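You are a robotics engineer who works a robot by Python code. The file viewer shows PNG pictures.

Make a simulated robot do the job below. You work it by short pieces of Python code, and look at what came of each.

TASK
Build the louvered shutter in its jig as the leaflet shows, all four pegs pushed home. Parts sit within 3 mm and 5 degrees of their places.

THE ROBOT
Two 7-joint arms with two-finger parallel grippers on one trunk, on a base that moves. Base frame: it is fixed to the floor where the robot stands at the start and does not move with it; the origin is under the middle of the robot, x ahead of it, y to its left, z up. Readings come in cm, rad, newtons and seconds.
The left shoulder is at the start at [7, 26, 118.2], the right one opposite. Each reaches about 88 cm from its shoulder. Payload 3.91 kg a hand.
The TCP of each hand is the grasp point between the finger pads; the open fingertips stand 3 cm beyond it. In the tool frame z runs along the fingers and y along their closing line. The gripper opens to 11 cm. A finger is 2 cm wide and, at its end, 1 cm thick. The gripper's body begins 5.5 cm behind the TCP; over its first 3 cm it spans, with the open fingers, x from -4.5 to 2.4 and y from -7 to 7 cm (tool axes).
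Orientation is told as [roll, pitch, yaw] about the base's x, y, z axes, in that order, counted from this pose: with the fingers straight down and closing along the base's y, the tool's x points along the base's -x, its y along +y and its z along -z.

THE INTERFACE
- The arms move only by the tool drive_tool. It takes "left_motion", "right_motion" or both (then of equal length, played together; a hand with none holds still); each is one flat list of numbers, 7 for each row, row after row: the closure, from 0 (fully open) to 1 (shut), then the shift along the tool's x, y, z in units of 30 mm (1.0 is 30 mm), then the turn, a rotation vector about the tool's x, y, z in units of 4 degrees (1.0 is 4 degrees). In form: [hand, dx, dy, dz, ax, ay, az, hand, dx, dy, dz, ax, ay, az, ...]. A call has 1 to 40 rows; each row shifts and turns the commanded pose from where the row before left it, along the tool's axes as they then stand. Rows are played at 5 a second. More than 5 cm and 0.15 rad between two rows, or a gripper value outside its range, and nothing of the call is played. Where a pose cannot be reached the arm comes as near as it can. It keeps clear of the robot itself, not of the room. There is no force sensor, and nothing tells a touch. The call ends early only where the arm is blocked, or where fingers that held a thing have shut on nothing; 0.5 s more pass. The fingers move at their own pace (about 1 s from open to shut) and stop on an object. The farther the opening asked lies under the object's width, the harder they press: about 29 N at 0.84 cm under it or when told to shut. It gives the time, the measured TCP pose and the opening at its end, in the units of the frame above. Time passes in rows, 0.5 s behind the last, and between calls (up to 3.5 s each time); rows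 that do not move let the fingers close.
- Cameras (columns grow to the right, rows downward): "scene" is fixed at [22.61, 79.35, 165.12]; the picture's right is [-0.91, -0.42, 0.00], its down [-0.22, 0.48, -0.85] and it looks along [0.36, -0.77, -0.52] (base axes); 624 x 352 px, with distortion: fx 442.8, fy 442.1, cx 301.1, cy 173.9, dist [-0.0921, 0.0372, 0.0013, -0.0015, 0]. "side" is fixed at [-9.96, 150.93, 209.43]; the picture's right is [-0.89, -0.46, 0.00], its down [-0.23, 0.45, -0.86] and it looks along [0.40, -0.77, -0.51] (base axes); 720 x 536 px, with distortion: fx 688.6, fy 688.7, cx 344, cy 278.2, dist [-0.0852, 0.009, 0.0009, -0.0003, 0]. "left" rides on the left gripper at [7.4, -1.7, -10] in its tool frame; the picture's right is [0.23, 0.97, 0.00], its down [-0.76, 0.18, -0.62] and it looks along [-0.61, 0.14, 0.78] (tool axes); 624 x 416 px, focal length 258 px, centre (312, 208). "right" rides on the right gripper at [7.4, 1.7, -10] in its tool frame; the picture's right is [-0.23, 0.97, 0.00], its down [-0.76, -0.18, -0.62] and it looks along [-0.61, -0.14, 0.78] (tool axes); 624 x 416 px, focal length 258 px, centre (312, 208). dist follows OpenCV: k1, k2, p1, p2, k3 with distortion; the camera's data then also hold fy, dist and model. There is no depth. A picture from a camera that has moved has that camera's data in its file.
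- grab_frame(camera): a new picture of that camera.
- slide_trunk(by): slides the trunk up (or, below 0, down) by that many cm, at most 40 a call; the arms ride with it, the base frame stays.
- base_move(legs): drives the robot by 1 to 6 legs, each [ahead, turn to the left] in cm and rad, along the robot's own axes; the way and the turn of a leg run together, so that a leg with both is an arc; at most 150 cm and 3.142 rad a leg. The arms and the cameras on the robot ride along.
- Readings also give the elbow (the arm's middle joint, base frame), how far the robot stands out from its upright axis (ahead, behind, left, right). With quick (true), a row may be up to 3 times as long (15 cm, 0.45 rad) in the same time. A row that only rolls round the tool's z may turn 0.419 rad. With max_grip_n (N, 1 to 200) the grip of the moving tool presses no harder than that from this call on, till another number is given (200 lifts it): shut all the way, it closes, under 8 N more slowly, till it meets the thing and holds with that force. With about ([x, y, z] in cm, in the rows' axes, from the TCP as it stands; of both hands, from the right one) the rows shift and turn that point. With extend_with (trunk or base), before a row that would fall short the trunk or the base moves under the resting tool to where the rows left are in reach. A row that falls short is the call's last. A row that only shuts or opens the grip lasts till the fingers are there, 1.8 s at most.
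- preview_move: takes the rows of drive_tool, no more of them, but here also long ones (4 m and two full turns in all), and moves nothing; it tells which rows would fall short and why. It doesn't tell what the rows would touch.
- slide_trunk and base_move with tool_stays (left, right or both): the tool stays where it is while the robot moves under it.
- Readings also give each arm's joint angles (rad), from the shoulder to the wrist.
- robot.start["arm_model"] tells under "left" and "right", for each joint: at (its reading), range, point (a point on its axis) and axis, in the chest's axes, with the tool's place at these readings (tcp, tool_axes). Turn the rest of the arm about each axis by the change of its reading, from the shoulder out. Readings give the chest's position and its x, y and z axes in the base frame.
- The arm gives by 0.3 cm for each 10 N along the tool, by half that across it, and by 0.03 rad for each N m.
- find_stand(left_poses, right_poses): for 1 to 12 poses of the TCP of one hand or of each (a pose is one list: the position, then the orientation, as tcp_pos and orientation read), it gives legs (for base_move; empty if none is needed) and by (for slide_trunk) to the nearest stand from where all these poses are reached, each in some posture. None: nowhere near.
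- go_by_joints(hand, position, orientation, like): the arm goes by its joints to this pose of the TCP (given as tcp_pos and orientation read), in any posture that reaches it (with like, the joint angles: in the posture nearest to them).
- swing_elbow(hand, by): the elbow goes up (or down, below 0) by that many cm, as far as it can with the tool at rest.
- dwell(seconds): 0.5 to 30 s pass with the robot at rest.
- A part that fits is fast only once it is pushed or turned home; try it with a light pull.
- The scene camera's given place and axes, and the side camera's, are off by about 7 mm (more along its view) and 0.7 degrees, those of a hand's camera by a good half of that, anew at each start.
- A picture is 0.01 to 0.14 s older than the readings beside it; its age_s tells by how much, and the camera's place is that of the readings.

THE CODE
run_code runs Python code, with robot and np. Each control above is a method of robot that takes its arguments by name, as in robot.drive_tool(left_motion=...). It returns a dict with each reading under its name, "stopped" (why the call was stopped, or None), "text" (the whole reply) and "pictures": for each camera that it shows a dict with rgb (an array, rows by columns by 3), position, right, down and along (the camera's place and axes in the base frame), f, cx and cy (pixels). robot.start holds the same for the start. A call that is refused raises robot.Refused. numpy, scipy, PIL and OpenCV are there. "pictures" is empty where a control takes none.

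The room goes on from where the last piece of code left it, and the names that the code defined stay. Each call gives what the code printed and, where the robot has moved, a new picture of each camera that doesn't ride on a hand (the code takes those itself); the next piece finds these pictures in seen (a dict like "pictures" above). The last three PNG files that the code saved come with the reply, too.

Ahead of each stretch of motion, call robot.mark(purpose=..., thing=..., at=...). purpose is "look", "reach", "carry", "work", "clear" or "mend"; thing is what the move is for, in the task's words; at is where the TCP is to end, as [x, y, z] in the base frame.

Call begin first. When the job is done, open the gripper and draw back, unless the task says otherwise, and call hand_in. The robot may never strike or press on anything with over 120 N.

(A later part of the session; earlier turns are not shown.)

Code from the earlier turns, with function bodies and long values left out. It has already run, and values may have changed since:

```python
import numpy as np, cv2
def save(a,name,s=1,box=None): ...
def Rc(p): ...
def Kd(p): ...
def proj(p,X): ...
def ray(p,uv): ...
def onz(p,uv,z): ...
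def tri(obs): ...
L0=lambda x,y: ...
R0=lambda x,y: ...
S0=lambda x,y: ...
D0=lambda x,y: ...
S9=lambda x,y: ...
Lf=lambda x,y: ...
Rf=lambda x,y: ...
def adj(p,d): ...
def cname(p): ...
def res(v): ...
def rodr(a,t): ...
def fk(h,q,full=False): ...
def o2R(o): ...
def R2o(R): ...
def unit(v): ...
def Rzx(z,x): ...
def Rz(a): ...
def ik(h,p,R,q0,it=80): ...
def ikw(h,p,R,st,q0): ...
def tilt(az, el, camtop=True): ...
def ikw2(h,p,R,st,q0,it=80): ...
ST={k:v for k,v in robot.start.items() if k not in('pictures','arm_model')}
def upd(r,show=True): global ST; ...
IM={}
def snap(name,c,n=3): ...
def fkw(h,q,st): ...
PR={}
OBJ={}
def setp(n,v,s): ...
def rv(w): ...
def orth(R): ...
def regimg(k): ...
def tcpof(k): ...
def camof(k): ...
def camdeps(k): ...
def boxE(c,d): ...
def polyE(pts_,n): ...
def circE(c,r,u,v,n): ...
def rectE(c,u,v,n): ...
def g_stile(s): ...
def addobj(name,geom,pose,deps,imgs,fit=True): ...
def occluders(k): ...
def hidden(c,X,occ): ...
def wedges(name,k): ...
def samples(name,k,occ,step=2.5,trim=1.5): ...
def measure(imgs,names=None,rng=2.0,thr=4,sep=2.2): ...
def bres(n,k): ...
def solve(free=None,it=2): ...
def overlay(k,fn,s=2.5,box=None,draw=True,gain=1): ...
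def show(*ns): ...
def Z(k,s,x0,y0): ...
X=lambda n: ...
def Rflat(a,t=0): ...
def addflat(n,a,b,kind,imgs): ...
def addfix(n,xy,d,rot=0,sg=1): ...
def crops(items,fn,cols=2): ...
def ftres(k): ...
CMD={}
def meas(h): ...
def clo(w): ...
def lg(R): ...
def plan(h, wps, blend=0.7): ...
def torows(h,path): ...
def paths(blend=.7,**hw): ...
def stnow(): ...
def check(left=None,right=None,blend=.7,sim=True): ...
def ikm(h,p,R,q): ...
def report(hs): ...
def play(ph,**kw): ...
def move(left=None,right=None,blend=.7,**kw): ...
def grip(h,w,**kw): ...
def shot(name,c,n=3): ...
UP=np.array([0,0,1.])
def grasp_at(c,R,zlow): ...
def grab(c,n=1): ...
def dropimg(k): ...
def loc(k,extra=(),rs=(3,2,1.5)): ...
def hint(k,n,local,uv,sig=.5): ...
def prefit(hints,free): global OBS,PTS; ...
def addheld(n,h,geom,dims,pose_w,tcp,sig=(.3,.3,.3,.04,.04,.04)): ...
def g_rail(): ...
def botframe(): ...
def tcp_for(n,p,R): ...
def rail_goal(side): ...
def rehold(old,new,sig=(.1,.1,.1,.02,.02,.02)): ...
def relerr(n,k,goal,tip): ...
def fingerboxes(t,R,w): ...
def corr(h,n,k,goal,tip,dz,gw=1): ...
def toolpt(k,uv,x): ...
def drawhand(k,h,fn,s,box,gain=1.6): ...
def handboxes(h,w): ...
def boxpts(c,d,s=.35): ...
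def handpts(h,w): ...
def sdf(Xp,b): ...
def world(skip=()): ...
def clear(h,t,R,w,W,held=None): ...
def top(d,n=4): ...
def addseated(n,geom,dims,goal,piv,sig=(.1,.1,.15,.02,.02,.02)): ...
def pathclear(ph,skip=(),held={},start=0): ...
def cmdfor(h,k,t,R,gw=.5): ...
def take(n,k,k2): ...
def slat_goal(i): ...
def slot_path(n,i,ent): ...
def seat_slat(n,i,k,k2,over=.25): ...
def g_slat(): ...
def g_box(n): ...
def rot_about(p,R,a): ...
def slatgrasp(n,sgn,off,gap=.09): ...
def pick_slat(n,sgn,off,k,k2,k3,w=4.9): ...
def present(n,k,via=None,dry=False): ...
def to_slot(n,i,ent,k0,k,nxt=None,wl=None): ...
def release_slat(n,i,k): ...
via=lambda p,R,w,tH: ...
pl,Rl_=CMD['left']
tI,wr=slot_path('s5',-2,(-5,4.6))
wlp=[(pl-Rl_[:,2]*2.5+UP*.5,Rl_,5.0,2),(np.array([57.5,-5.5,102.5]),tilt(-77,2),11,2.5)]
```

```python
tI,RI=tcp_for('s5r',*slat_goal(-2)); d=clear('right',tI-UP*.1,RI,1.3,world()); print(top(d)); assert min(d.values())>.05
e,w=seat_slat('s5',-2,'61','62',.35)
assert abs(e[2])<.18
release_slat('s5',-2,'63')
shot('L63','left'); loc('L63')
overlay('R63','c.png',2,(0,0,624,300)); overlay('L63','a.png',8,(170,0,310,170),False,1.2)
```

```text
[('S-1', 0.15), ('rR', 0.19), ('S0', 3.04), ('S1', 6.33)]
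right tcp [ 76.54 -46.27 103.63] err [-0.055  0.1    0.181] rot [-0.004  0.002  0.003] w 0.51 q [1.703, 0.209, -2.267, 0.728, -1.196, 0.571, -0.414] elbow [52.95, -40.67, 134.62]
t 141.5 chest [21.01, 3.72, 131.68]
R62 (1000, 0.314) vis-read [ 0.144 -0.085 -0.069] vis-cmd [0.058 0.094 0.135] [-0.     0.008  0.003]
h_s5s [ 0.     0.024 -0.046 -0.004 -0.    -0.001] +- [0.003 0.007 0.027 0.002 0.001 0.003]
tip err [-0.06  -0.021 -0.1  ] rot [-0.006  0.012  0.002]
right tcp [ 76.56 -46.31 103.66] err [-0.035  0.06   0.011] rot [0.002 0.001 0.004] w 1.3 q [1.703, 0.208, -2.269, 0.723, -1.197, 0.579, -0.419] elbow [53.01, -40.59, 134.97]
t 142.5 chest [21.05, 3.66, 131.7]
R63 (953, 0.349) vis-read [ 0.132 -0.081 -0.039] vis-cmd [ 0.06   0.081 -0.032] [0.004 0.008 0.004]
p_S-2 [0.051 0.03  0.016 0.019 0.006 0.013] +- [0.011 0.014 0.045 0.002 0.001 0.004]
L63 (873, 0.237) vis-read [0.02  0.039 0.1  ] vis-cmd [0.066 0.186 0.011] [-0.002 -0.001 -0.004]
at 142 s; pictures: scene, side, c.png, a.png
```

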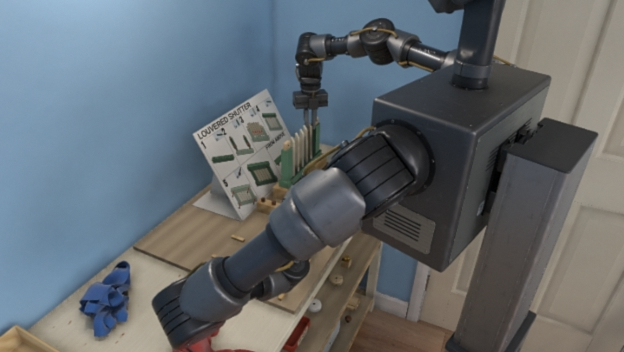

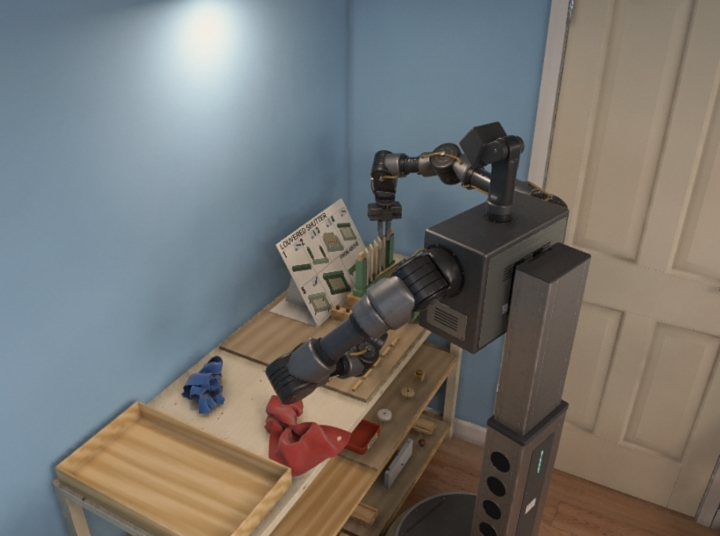

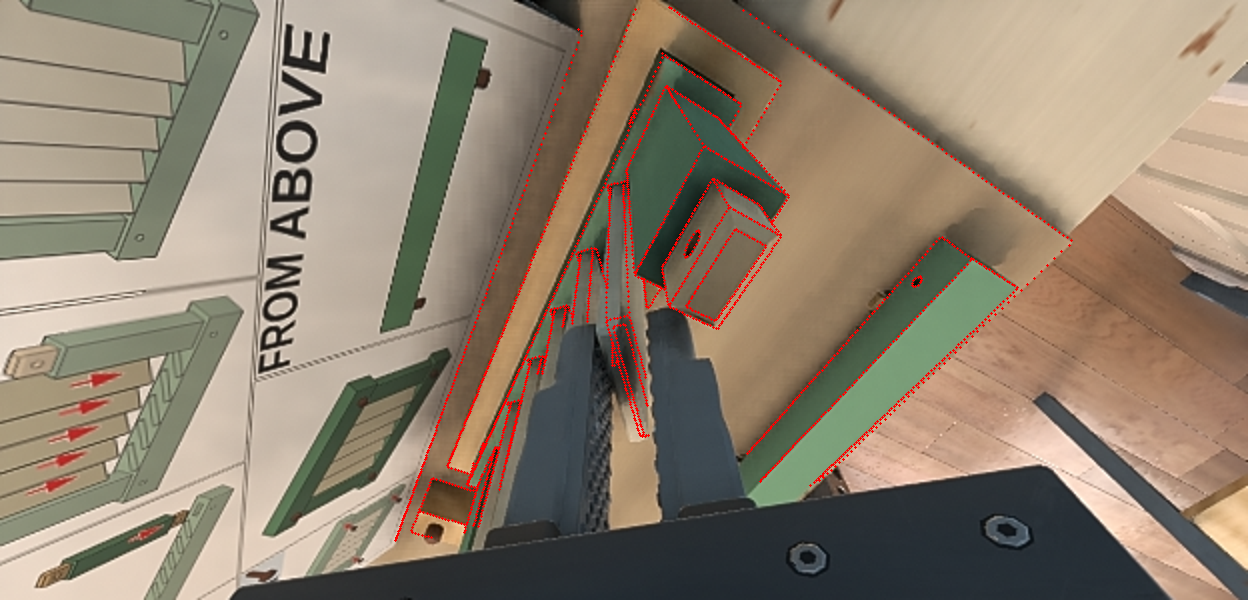

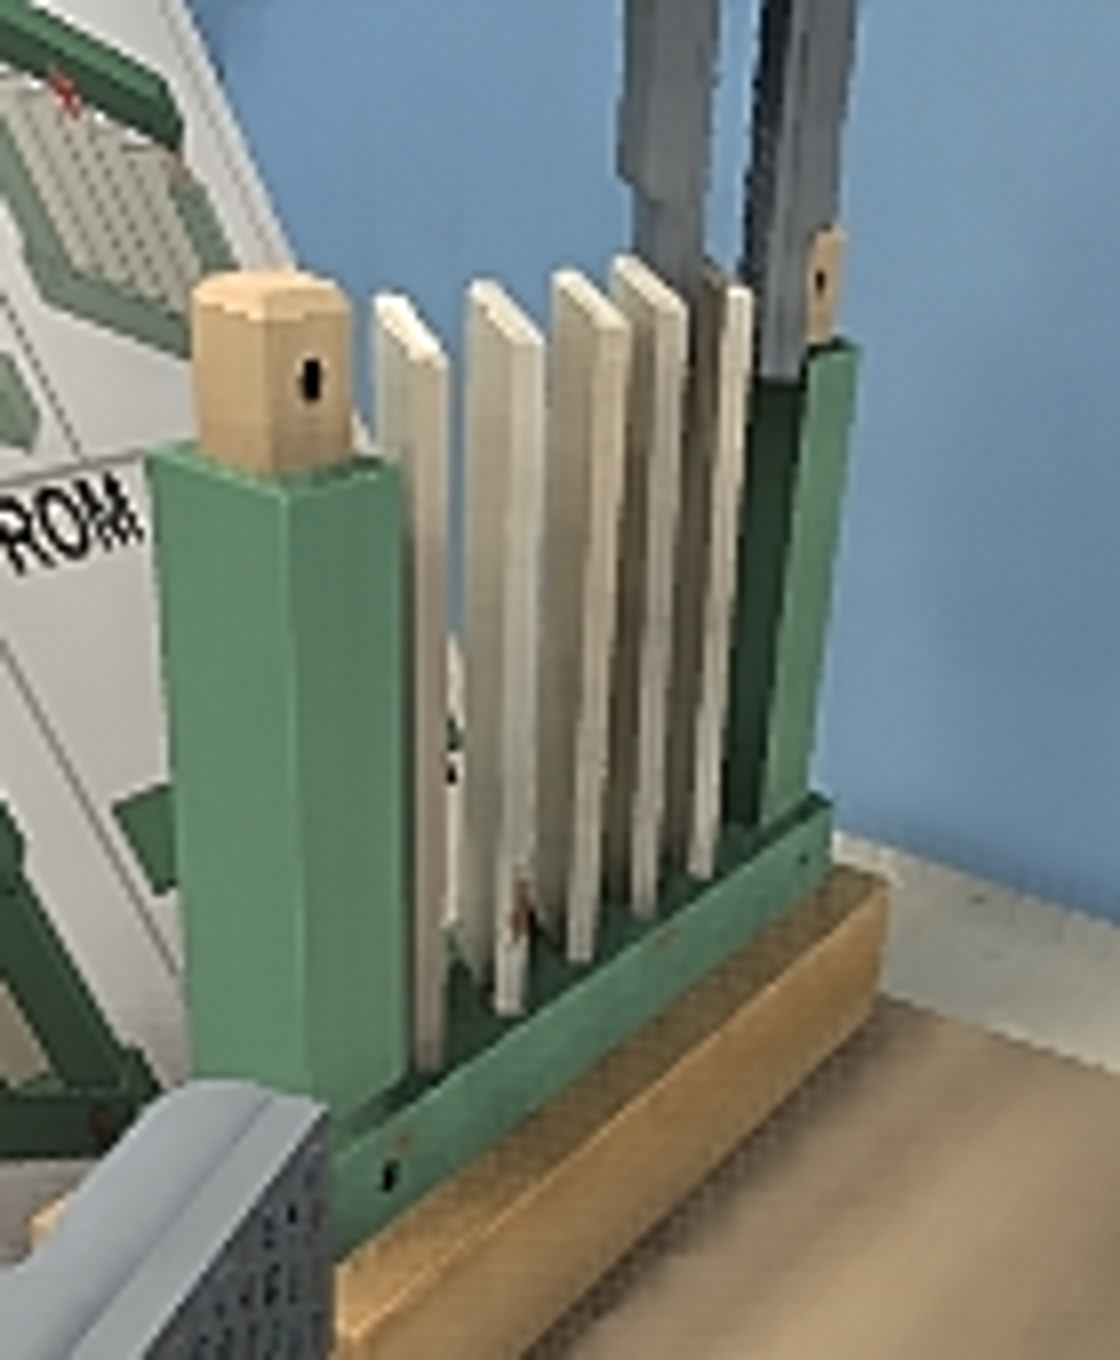

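```python
import inspect
shot('L64','left')
print(OBJ['top']['pose'](None), PR['p_top'], PR['d_stile'], OBJ['top']['deps'], OBJ['top'].get('imgs'))
loc('L64')
overlay('L64','a.png',2,(0,0,624,416),True,1.2)
from PIL import Image
r=robot.grab_frame(camera='scene'); Image.fromarray(r['pictures']['scene']['rgb']).resize((1248,704)).save('b.png')
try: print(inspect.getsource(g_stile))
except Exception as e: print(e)
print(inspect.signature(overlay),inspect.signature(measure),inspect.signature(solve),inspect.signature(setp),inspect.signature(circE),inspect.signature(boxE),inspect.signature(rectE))
g=g_stile(-1); print(len(g[0]),g[0][0],g[1])
print(handboxes('right',5))
```

```text
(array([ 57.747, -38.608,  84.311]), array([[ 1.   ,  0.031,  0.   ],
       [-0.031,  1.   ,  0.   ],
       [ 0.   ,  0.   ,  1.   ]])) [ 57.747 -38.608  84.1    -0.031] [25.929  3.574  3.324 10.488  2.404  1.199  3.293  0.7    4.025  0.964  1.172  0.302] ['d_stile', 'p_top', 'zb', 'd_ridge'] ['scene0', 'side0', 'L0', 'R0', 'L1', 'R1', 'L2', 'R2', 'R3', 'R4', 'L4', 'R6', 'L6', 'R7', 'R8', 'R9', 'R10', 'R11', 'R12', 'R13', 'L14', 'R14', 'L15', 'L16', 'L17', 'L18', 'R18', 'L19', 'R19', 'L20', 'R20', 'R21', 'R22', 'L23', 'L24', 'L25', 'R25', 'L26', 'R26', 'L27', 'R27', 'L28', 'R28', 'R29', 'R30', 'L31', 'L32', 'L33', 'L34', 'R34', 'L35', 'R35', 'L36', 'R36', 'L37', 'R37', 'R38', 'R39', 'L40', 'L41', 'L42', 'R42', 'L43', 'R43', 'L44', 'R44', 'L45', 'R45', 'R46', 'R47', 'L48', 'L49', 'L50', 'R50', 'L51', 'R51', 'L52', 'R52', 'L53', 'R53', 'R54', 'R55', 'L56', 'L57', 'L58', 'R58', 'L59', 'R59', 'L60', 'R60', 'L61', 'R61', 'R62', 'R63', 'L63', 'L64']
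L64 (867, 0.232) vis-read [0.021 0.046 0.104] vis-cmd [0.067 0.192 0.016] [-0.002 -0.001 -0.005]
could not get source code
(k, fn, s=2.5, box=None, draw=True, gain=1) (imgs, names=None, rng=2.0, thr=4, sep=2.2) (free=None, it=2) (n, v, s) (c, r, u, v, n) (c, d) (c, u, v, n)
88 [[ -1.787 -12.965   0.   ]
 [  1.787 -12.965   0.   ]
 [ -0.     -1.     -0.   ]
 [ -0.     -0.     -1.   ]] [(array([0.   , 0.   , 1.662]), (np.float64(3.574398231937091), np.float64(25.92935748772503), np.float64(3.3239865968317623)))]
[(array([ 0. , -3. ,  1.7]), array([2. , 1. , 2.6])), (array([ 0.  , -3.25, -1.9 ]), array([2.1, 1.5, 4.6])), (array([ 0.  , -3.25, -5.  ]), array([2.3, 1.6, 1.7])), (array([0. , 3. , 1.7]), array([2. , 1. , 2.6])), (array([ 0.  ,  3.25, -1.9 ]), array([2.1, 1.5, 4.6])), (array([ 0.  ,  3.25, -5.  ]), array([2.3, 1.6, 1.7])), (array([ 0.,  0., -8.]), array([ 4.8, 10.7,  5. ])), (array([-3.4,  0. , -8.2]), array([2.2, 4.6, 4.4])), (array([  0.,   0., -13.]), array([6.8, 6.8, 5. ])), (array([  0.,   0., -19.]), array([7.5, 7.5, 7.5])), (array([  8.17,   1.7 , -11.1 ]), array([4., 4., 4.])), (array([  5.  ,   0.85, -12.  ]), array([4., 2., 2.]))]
at 142 s; pictures: a.png, b.png
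```

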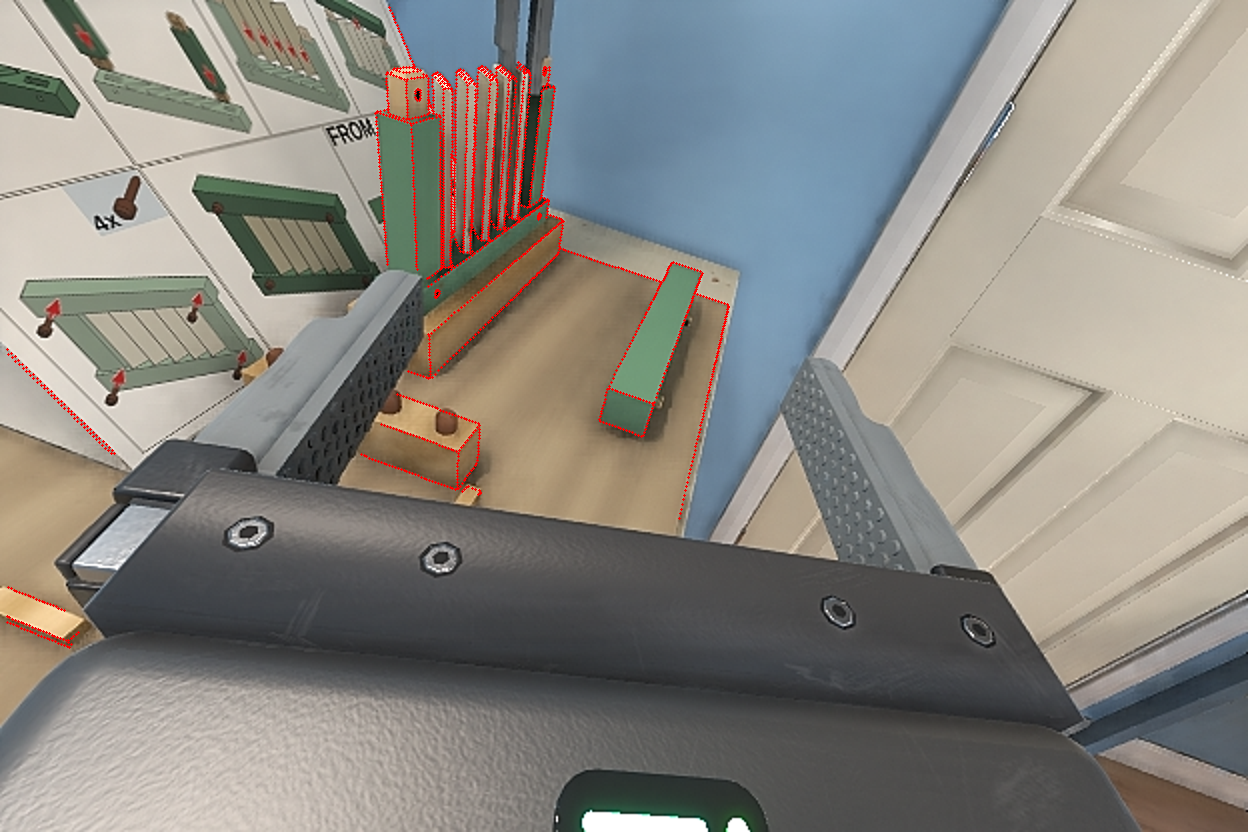

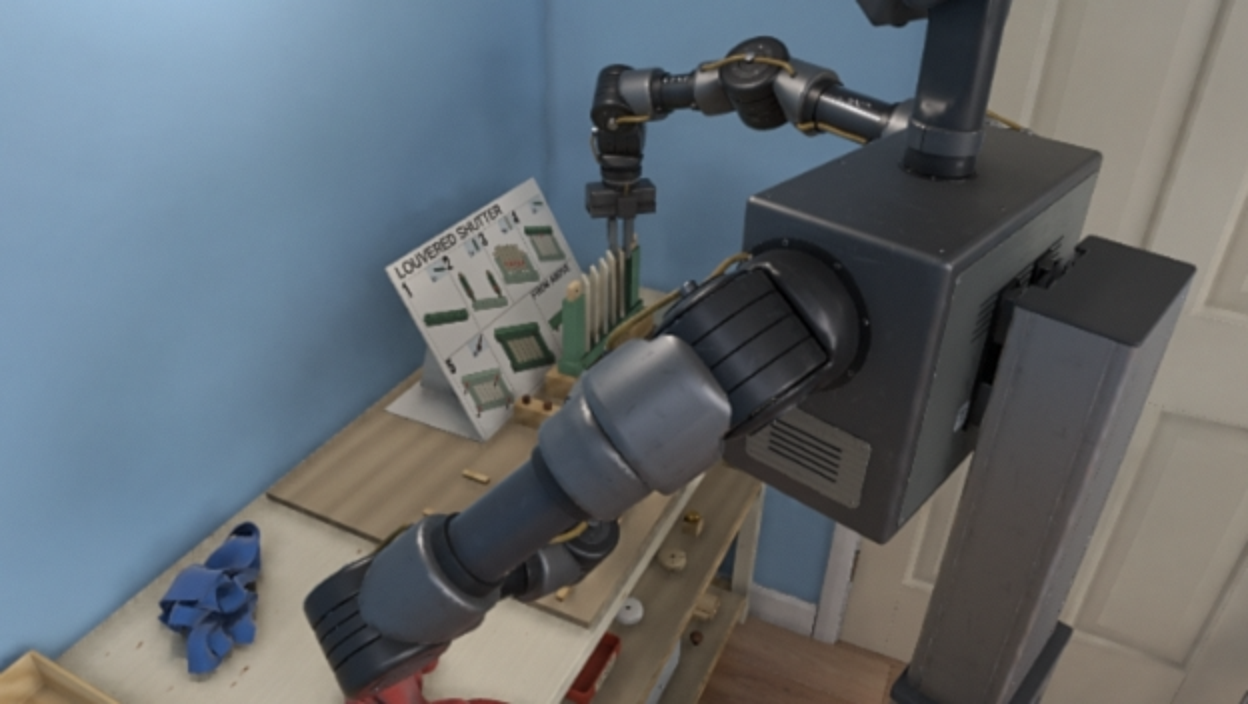

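```python
p,R=CMD['right']
pt,Rt=OBJ['top']['pose'](None)
Rg=tilt(-90+np.degrees(PR['p_top'][3]),90)
pg=pt+UP*3.1
Rm=rv(lg(Rg@R.T)*0.6)@R
wp=[(p+UP*3.6,R,None,1.8),(np.array([68,-42.5,107.5]),Rm,5,4),(pg+UP*10+[0.8,-.3,0],Rg,6.5,4),(pg+UP*4.5,Rg,6.5,3),(pg,Rg,6.5,2)]
ph=paths(right=wp)
for a in ph['right']: print(a[0],round(11*(1-a[2]),2))
pathclear(ph,skip=('S-2',))
check(right=wp)
```

```text
[ 76.595 -46.37  103.765] 1.3
[ 76.595 -46.37  104.514] 1.3
[ 76.474 -46.316 105.929] 1.35
[ 75.536 -45.893 107.004] 1.76
[ 73.479 -44.967 107.332] 2.64
[ 71.053 -43.876 107.396] 3.68
[ 68.603 -42.802 107.018] 4.63
[ 66.118 -41.793 105.366] 5.27
[ 63.739 -40.881 102.952] 5.68
[ 61.255 -39.937 100.267] 6.07
[ 59.228 -39.167  97.552] 6.38
[ 58.223 -38.787  94.79 ] 6.49
[ 57.864 -38.652  92.207] 6.5
[ 57.755 -38.611  90.067] 6.5
[ 57.747 -38.608  88.382] 6.5
[ 57.747 -38.608  87.543] 6.5
[ 57.747 -38.608  87.411] 6.5
right clear [('S-1', (0.15, 0)), ('rR', (0.16, 0)), ('board', (0.97, 16)), ('top', (1.45, 13)), ('S0', (3.1, 0))]
hands apart [36.7 36.8 37.1 36.7 35.5 34.1 32.6 31.  28.7 26.7 25.3 24.7 24.5 24.5 24.6 24.7 24.7]
17 rows; every row is in reach
right 5 [ 71.1 -43.9 107.4] [ 1.78  0.45 -1.96  1.22 -1.36  0.28  0.04] e0.000 m0.11 elbow [ 48. -47. 138.] wrist [ 70. -42. 134.]
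right 11 [ 58.2 -38.8  94.8] [ 1.58  0.66 -1.99  1.83 -1.17 -0.09  0.84] e0.000 m0.29 elbow [ 42. -53. 131.] wrist [ 59. -39. 122.]
right 16 [ 57.7 -38.6  87.4] [ 1.4   0.64 -1.96  1.7  -1.09 -0.2   0.74] e0.000 m0.37 elbow [ 43. -53. 125.] wrist [ 59. -40. 114.]
at 142 s; pictures: scene, side
```

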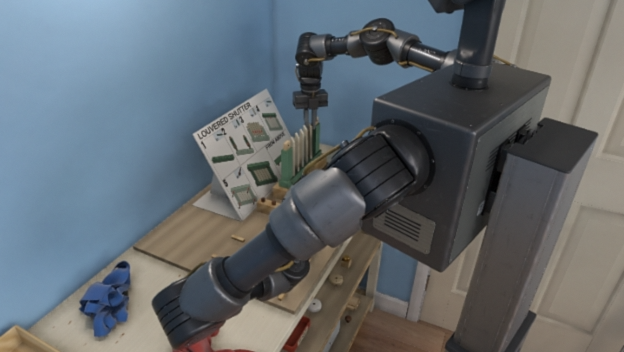

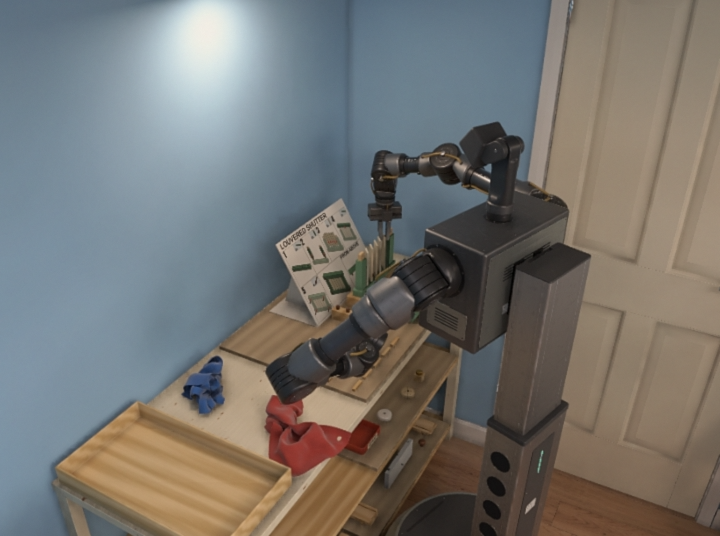

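```python
wp=[(p+UP*4.3,R,None,1.8),(np.array([68,-42.5,107.8]),Rm,5,4),(pg+UP*10+[0.8,-.3,0],Rg,6.2,4),(pg+UP*4.5,Rg,6.2,3),(pg,Rg,6.2,2)]
robot.mark(purpose='reach',thing='top stile',at=[float(x) for x in pg])
move(right=wp)
shot('R65','right'); shot('L65','left')
loc(['R65','L65'],['p_top'])
crops([('R65',1.6,(0,0,624,416),True,1.2),('L65',4,(170,0,420,240),True,1.2)],'a.png',2)
```

```text
right tcp [ 57.79 -38.48  87.36] err [ 0.043  0.128 -0.051] rot [ 0.     0.002 -0.   ] w 6.11 q [1.443, 0.614, -2.054, 1.703, -1.031, -0.173, 0.77] elbow [43.26, -52.27, 126.31]
t 146.1 chest [21.06, 3.59, 131.77]
R65 (13065, 0.142) vis-read [ 0.045 -0.02   0.031] vis-cmd [ 0.046  0.214 -0.003] [ 0.002  0.004 -0.   ]
L65 (13065, 0.142) vis-read [0.031 0.044 0.117] vis-cmd [0.065 0.173 0.015] [-0.001 -0.001 -0.005]
p_top [ 57.744 -38.61   84.1    -0.032] +- [0.001 0.001 1.    0.   ]
at 146 s; pictures: scene, side, a.png
```

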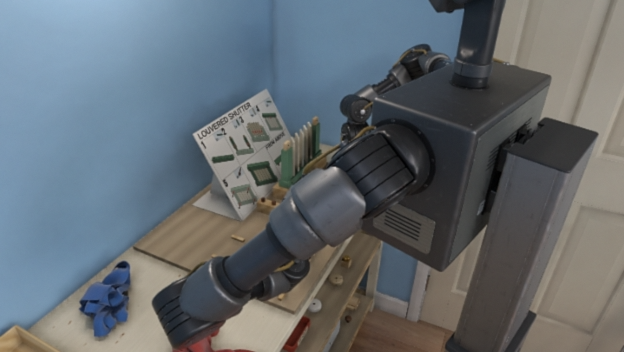

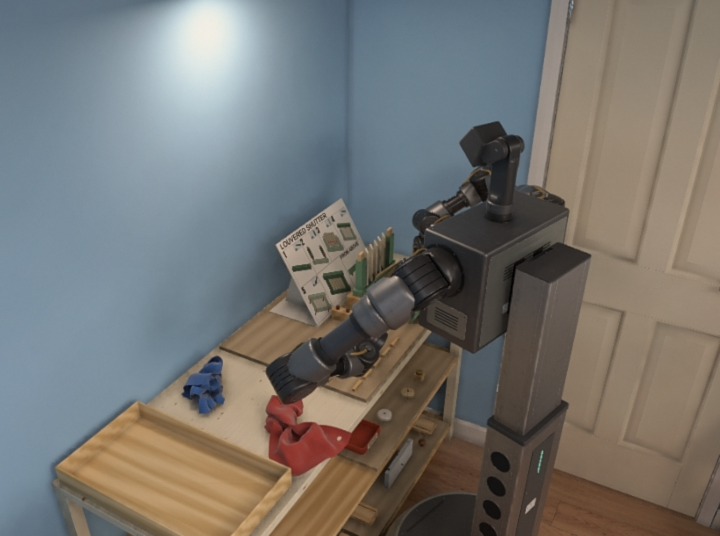

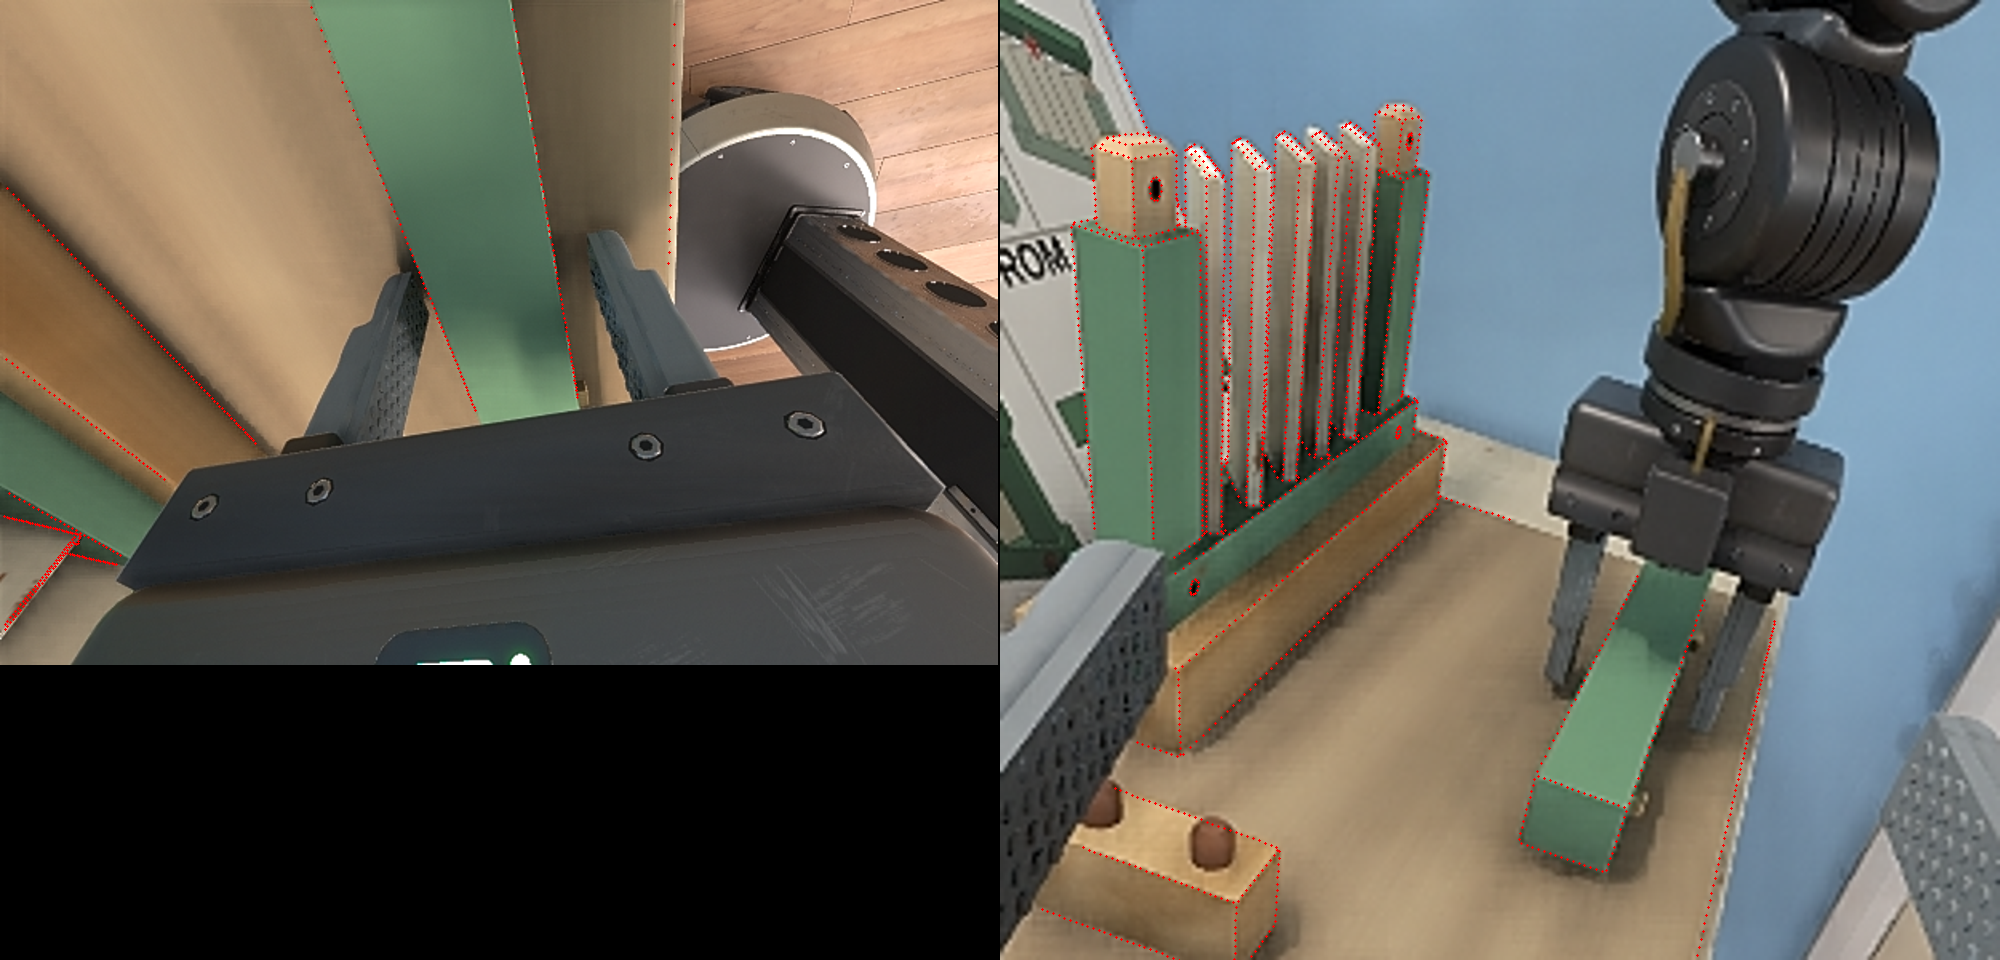

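```python
loc(['L65'],['p_rR','p_rL','p_S2','p_S1','p_S0','p_S-1','p_S-2'])
robot.mark(purpose='reach',thing='top stile',at=[float(x) for x in pg])
grip('right',0)
print(ST['right_gripper_width'])
shot('R66','right'); shot('L66','left')
loc(['R66','L66'])
addheld('toph','right',lambda:g_stile(-1),'d_stile',OBJ['top']['pose'](None),tcpof('R66'),(.1,.1,.1,.01,.01,.01))
OBJ['top']['live']=False
print(OBJ['toph']['local']())
def top_goal():
    p,R=botframe(); return p+UP*11.0,R
pG,RG=tcp_for('toph',*top_goal()); print(pG,RG)
p,R=CMD['right']
bias=np.array([0.0,0.15,0])
ph_=pG+UP*3.1-bias
wp=[(p+UP*4,R,None,3),(np.array([65,-39.0,104.5]),R,None,4.2),(ph_+[-4.5,0,1.2],R,None,3.5),(ph_+UP*0.9,R,None,2),(ph_,R,None,0.8)]
ph=paths(right=wp)
for a in ph['right']: print(a[0])
pathclear(ph,held={'right':'toph'},start=2)
check(right=wp)
```

```text
L65 (12102, 0.244) vis-read [0.025 0.039 0.12 ] vis-cmd [0.059 0.168 0.018] [-0.001 -0.001 -0.004]
p_rR [ 0.022  0.021  0.032  0.003 -0.002  0.005] +- [0.003 0.003 0.001 0.    0.    0.001]
p_rL [-0.003 -0.002  0.049 -0.001  0.002  0.005] +- [0.002 0.005 0.001 0.    0.    0.001]
p_S2 [-0.011  0.007 -0.013  0.003  0.     0.001] +- [0.005 0.012 0.004 0.001 0.001 0.001]
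p_S1 [-0.011 -0.001 -0.019  0.001  0.     0.002] +- [0.005 0.012 0.006 0.001 0.001 0.001]
p_S0 [-0.004 -0.021  0.008  0.003 -0.002 -0.003] +- [0.006 0.013 0.01  0.001 0.001 0.001]
p_S-1 [ 0.021  0.005 -0.072  0.004 -0.003 -0.004] +- [0.008 0.013 0.016 0.002 0.001 0.002]
p_S-2 [ 0.047  0.026 -0.007  0.017  0.008 -0.001] +- [0.01  0.014 0.029 0.002 0.001 0.003]
right tcp [ 57.77 -38.52  87.36] err [ 0.023  0.088 -0.051] rot [ 0. -0. -0.] w 3.58 q [1.443, 0.618, -2.053, 1.703, -1.03, -0.173, 0.768] elbow [43.21, -52.17, 126.3]
t 146.9 chest [21.07, 3.6, 131.77]
3.58
R66 (1115, 0.26) vis-read [ 0.03  -0.102  0.003] vis-cmd [ 0.009  0.097 -0.029] [ 0.003  0.002 -0.001]
L66 (1115, 0.26) vis-read [0.021 0.038 0.114] vis-cmd [0.064 0.177 0.017] [-0.001 -0.001 -0.004]
(array([0.108, 0.003, 3.071]), array([[-0.001, -1.   , -0.003],
       [-1.   ,  0.001,  0.002],
       [-0.002,  0.003, -1.   ]]))
[ 76.582 -39.429 103.914] [[-0.032 -0.999 -0.002]
 [-0.999  0.032  0.003]
 [-0.003  0.002 -1.   ]]
[ 57.747 -38.608  87.605]
[ 57.788 -38.61   88.973]
[ 58.311 -38.639  91.682]
[ 59.862 -38.722  95.19 ]
[ 61.77  -38.825  98.67 ]
[ 63.873 -38.945 102.209]
[ 66.247 -39.109 104.842]
[ 69.043 -39.328 106.596]
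[ 71.848 -39.515 107.768]
[ 73.998 -39.575 108.054]
[ 75.727 -39.579 107.856]
[ 76.48  -39.579 107.422]
[ 76.582 -39.579 107.074]
[ 76.582 -39.579 107.014]
right clear [('rL', (0.68, 13)), ('rR', (0.75, 13)), ('S0', (1.47, 13)), ('S2', (1.47, 13)), ('S-2', (1.48, 13))]
hands apart [21.3 20.5 19.1 18.2 18.1 18.9 19.  19.6 20.5 21.3 22.  22.4 22.4 22.4]
14 rows; every row is in reach
right 5 [ 63.9 -38.9 102.2] [ 1.7   0.58 -1.91  1.67 -1.29  0.08  0.79] e0.000 m0.17 elbow [ 45. -51. 135.] wrist [ 63. -38. 129.]
right 11 [ 76.5 -39.6 107.4] [ 1.78  0.22 -2.11  0.97 -1.27  0.45  0.46] e0.000 m0.19 elbow [ 53. -41. 138.] wrist [ 75. -37. 133.]
right 13 [ 76.6 -39.6 107. ] [ 1.78  0.22 -2.12  0.96 -1.27  0.45  0.46] e0.000 m0.20 elbow [ 53. -40. 138.] wrist [ 75. -37. 133.]
at 147 s; pictures: scene, side
```

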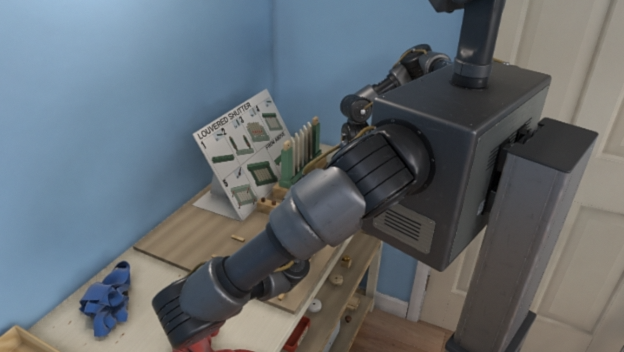

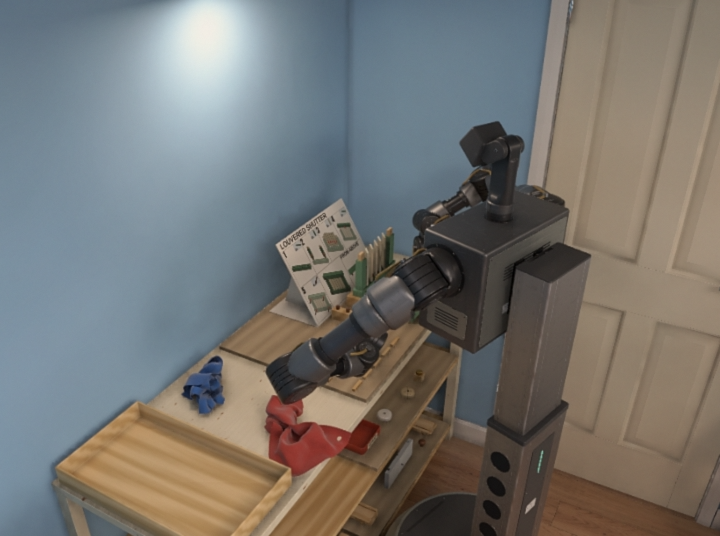

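```python
robot.mark(purpose='carry',thing='top stile',at=[float(x) for x in pG])
move(right=wp)
shot('R67','right'); shot('L67','left')
loc(['R67','L67'],['h_toph'])
for k in ['R67']:
    for s in (-1,0,1): relerr('toph',k,top_goal(),np.array([0,10.49*s,0]))
crops([('R67',1.6,(0,0,624,416),True,1.2),('L67',7,(170,0,310,130),True,1.2)],'a.png',2)
```

```text
right tcp [ 76.7  -39.63 106.94] err [ 0.118 -0.051 -0.074] rot [ 0. -0. -0.] w 3.58 q [1.792, 0.211, -2.159, 0.972, -1.234, 0.478, 0.483] elbow [52.88, -39.99, 138.51]
t 150.1 chest [21.01, 3.6, 131.67]
R67 (1171, 0.225) vis-read [ 0.004 -0.003  0.036] vis-cmd [ 0.036  0.012 -0.028] [-0.001  0.002  0.   ]
L67 (1171, 0.225) vis-read [0.021 0.048 0.065] vis-cmd [ 0.079  0.171 -0.04 ] [-0.002 -0.001 -0.004]
h_toph [ 0.105 -0.024  0.12  -0.004 -0.001  0.   ] +- [0.03  0.016 0.012 0.005 0.001 0.001]
tip err [ 0.076 -0.253  2.981] rot [-0.003  0.004  0.001]
tip err [ 0.064 -0.253  2.952] rot [-0.003  0.004  0.001]
tip err [ 0.053 -0.254  2.923] rot [-0.003  0.004  0.001]
at 150 s; pictures: scene, side, a.png
```

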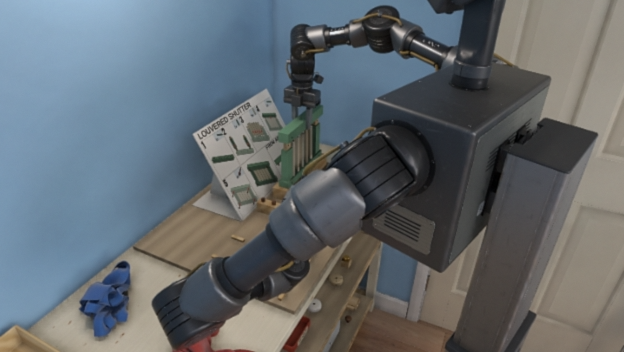

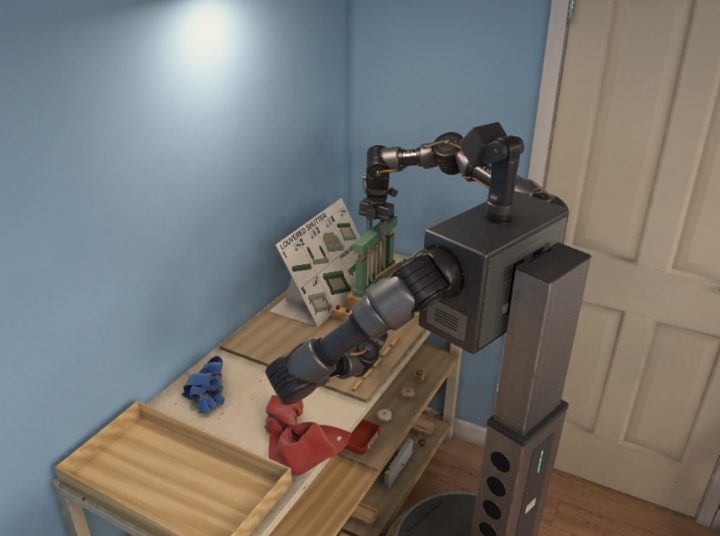

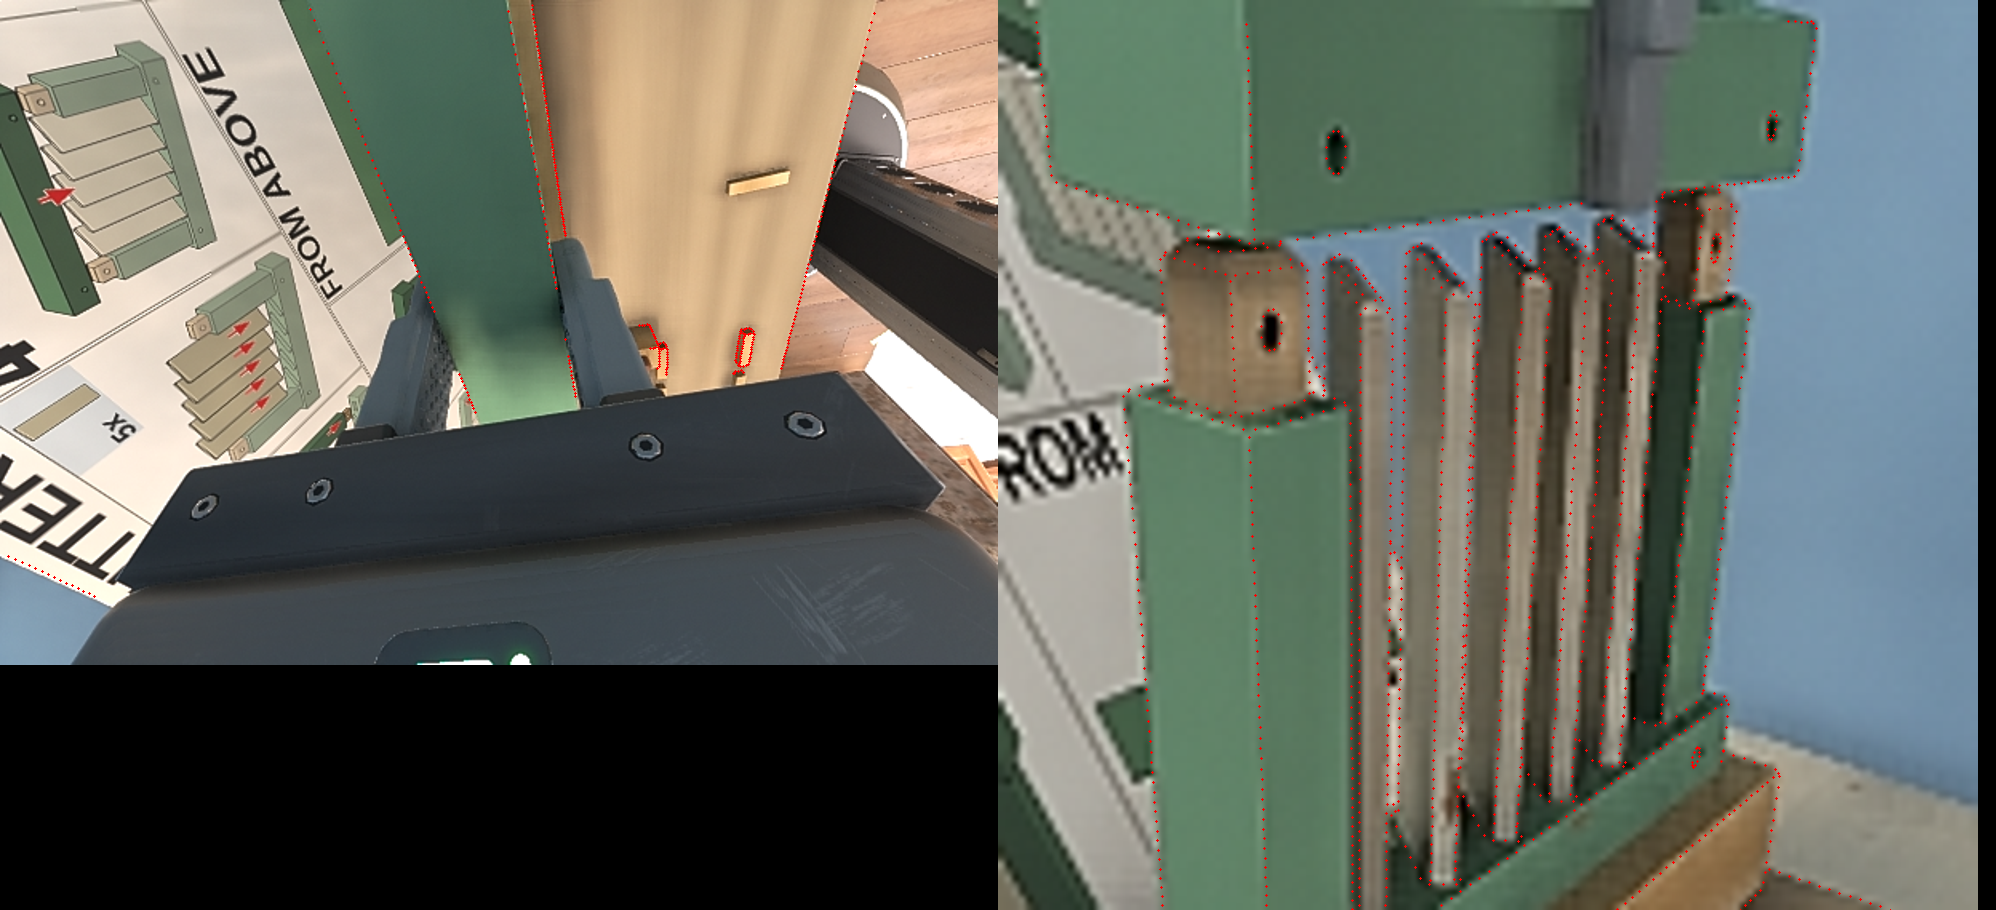

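```python
tip=np.zeros(3)
pc,Rc=corr('right','toph','R67',top_goal(),tip,0,0.6)
pc=pc+np.array([0,-0.03,0])
print(pc,lg(Rc@R.T))
wp=[(pc+UP*2.75,Rc,None,0.4),(pc+UP*1.0,Rc,None,0.35)]
robot.mark(purpose='carry',thing='top stile',at=[float(x) for x in pc])
move(right=wp,blend=.3)
shot('R68','right'); shot('L68','left')
rehold('toph','toph2',(.05,.05,.1,.01,.02,.01))
loc(['R68','L68'],['h_toph2'])
for s in (-1,0,1): relerr('toph2','R68',top_goal(),np.array([0,10.49*s,0]))
crops([('R68',1.6,(0,0,624,416),True,1.2),('L68',7,(170,0,310,130),False,1.2)],'a.png',2)
```

```text
[ 76.517 -39.359 104.062] [ 0.002 -0.003 -0.001]
right tcp [ 76.66 -39.25 105.11] err [0.143 0.109 0.048] rot [-0.004  0.003  0.   ] w 3.58 q [1.763, 0.213, -2.15, 0.981, -1.213, 0.449, 0.497] elbow [52.37, -40.46, 137.04]
t 151.8 chest [21.01, 3.61, 131.67]
Traceback (most recent call last):
  File "code75", line 8, in <module>
    shot('R68','right'); shot('L68','left')
    ~~~~^^^^^^^^^^^^^^^
TypeError: 'numpy.ndarray' object is not callable
at 152 s; pictures: scene, side
```

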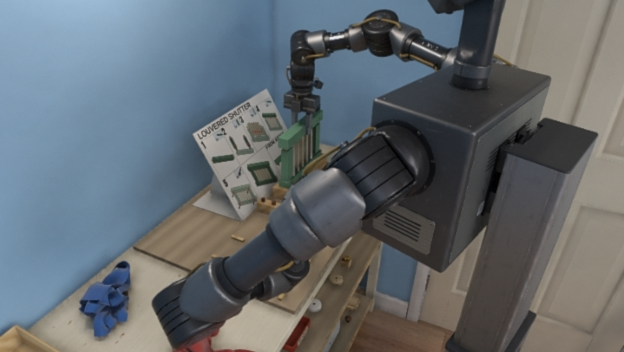

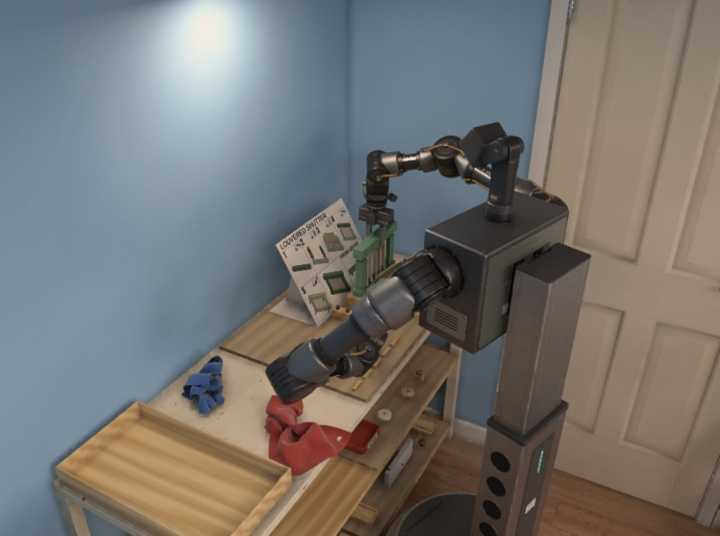

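```python
import dis
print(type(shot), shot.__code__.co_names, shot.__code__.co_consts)
dis.dis(shot)
print({k:(type(v), getattr(v,'shape',None)) for k,v in IM['R67'].items()})
for k,v in IM['R67'].items():
    if not hasattr(v,'shape') or v.size<20: print(k,v)
```

```text
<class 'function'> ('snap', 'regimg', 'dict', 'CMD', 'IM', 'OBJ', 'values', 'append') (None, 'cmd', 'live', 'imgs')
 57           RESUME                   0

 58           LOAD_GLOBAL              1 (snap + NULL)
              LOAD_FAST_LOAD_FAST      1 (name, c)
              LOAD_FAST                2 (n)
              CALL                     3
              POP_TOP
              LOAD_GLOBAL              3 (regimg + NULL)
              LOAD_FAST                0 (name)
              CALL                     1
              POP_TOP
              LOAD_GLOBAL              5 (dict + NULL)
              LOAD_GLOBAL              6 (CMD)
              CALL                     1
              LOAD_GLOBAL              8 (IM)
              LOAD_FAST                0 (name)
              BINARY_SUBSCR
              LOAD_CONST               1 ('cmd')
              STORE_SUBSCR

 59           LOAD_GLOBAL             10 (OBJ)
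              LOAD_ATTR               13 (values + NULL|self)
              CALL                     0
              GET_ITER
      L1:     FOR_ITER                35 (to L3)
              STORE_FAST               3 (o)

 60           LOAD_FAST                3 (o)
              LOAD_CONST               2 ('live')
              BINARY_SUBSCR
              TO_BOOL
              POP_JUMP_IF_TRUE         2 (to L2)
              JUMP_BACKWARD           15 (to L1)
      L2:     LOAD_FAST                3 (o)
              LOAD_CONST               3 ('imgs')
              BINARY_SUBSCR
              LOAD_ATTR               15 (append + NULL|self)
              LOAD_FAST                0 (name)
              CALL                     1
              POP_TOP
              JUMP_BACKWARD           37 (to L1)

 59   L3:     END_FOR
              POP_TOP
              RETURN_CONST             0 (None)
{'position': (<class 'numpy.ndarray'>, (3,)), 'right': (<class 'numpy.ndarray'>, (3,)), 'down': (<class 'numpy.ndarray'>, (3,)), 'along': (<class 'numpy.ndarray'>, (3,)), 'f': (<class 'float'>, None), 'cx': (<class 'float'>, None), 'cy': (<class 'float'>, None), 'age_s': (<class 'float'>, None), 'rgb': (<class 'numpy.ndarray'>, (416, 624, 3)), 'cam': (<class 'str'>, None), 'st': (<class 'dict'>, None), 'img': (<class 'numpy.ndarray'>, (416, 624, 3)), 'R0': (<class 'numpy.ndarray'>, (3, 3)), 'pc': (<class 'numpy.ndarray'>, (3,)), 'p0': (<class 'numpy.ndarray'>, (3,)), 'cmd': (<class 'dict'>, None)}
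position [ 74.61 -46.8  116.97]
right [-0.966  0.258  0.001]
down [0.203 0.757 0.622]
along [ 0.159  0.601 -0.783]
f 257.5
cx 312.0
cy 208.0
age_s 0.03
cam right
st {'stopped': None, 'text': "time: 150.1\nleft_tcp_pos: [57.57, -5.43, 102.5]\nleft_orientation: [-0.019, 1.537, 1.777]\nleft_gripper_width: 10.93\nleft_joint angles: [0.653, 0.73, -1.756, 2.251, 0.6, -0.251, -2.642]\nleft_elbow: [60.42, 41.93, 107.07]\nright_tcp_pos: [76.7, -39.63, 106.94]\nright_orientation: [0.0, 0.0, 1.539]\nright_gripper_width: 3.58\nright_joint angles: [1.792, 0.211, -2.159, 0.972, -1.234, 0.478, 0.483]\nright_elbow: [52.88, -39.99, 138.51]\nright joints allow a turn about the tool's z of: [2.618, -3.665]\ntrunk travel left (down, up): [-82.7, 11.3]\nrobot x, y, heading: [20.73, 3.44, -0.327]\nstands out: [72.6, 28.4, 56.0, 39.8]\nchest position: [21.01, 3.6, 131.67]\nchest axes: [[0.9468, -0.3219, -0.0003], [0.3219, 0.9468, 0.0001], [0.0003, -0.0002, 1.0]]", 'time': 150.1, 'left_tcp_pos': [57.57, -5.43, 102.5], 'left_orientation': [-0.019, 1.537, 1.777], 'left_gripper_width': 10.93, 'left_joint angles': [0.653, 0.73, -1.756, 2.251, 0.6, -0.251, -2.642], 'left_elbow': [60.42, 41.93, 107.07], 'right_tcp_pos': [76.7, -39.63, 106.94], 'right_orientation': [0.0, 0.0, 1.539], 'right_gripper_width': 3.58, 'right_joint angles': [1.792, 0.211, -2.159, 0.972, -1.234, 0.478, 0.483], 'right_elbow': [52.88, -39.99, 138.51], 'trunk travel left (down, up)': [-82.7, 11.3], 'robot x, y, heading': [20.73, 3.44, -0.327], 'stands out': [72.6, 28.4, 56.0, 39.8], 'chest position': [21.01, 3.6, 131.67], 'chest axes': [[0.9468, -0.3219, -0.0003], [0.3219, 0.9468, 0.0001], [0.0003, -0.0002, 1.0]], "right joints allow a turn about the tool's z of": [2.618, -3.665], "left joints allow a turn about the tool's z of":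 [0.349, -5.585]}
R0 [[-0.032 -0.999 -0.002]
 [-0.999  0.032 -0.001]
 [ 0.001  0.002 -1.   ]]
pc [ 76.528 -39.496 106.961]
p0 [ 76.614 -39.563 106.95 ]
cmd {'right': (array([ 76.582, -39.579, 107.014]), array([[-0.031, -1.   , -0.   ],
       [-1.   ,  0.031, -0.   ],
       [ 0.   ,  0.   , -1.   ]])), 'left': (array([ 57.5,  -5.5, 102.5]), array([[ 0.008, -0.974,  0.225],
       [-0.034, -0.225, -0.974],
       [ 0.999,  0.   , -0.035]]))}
at 152 s; pictures: none, as the robot has not moved
```

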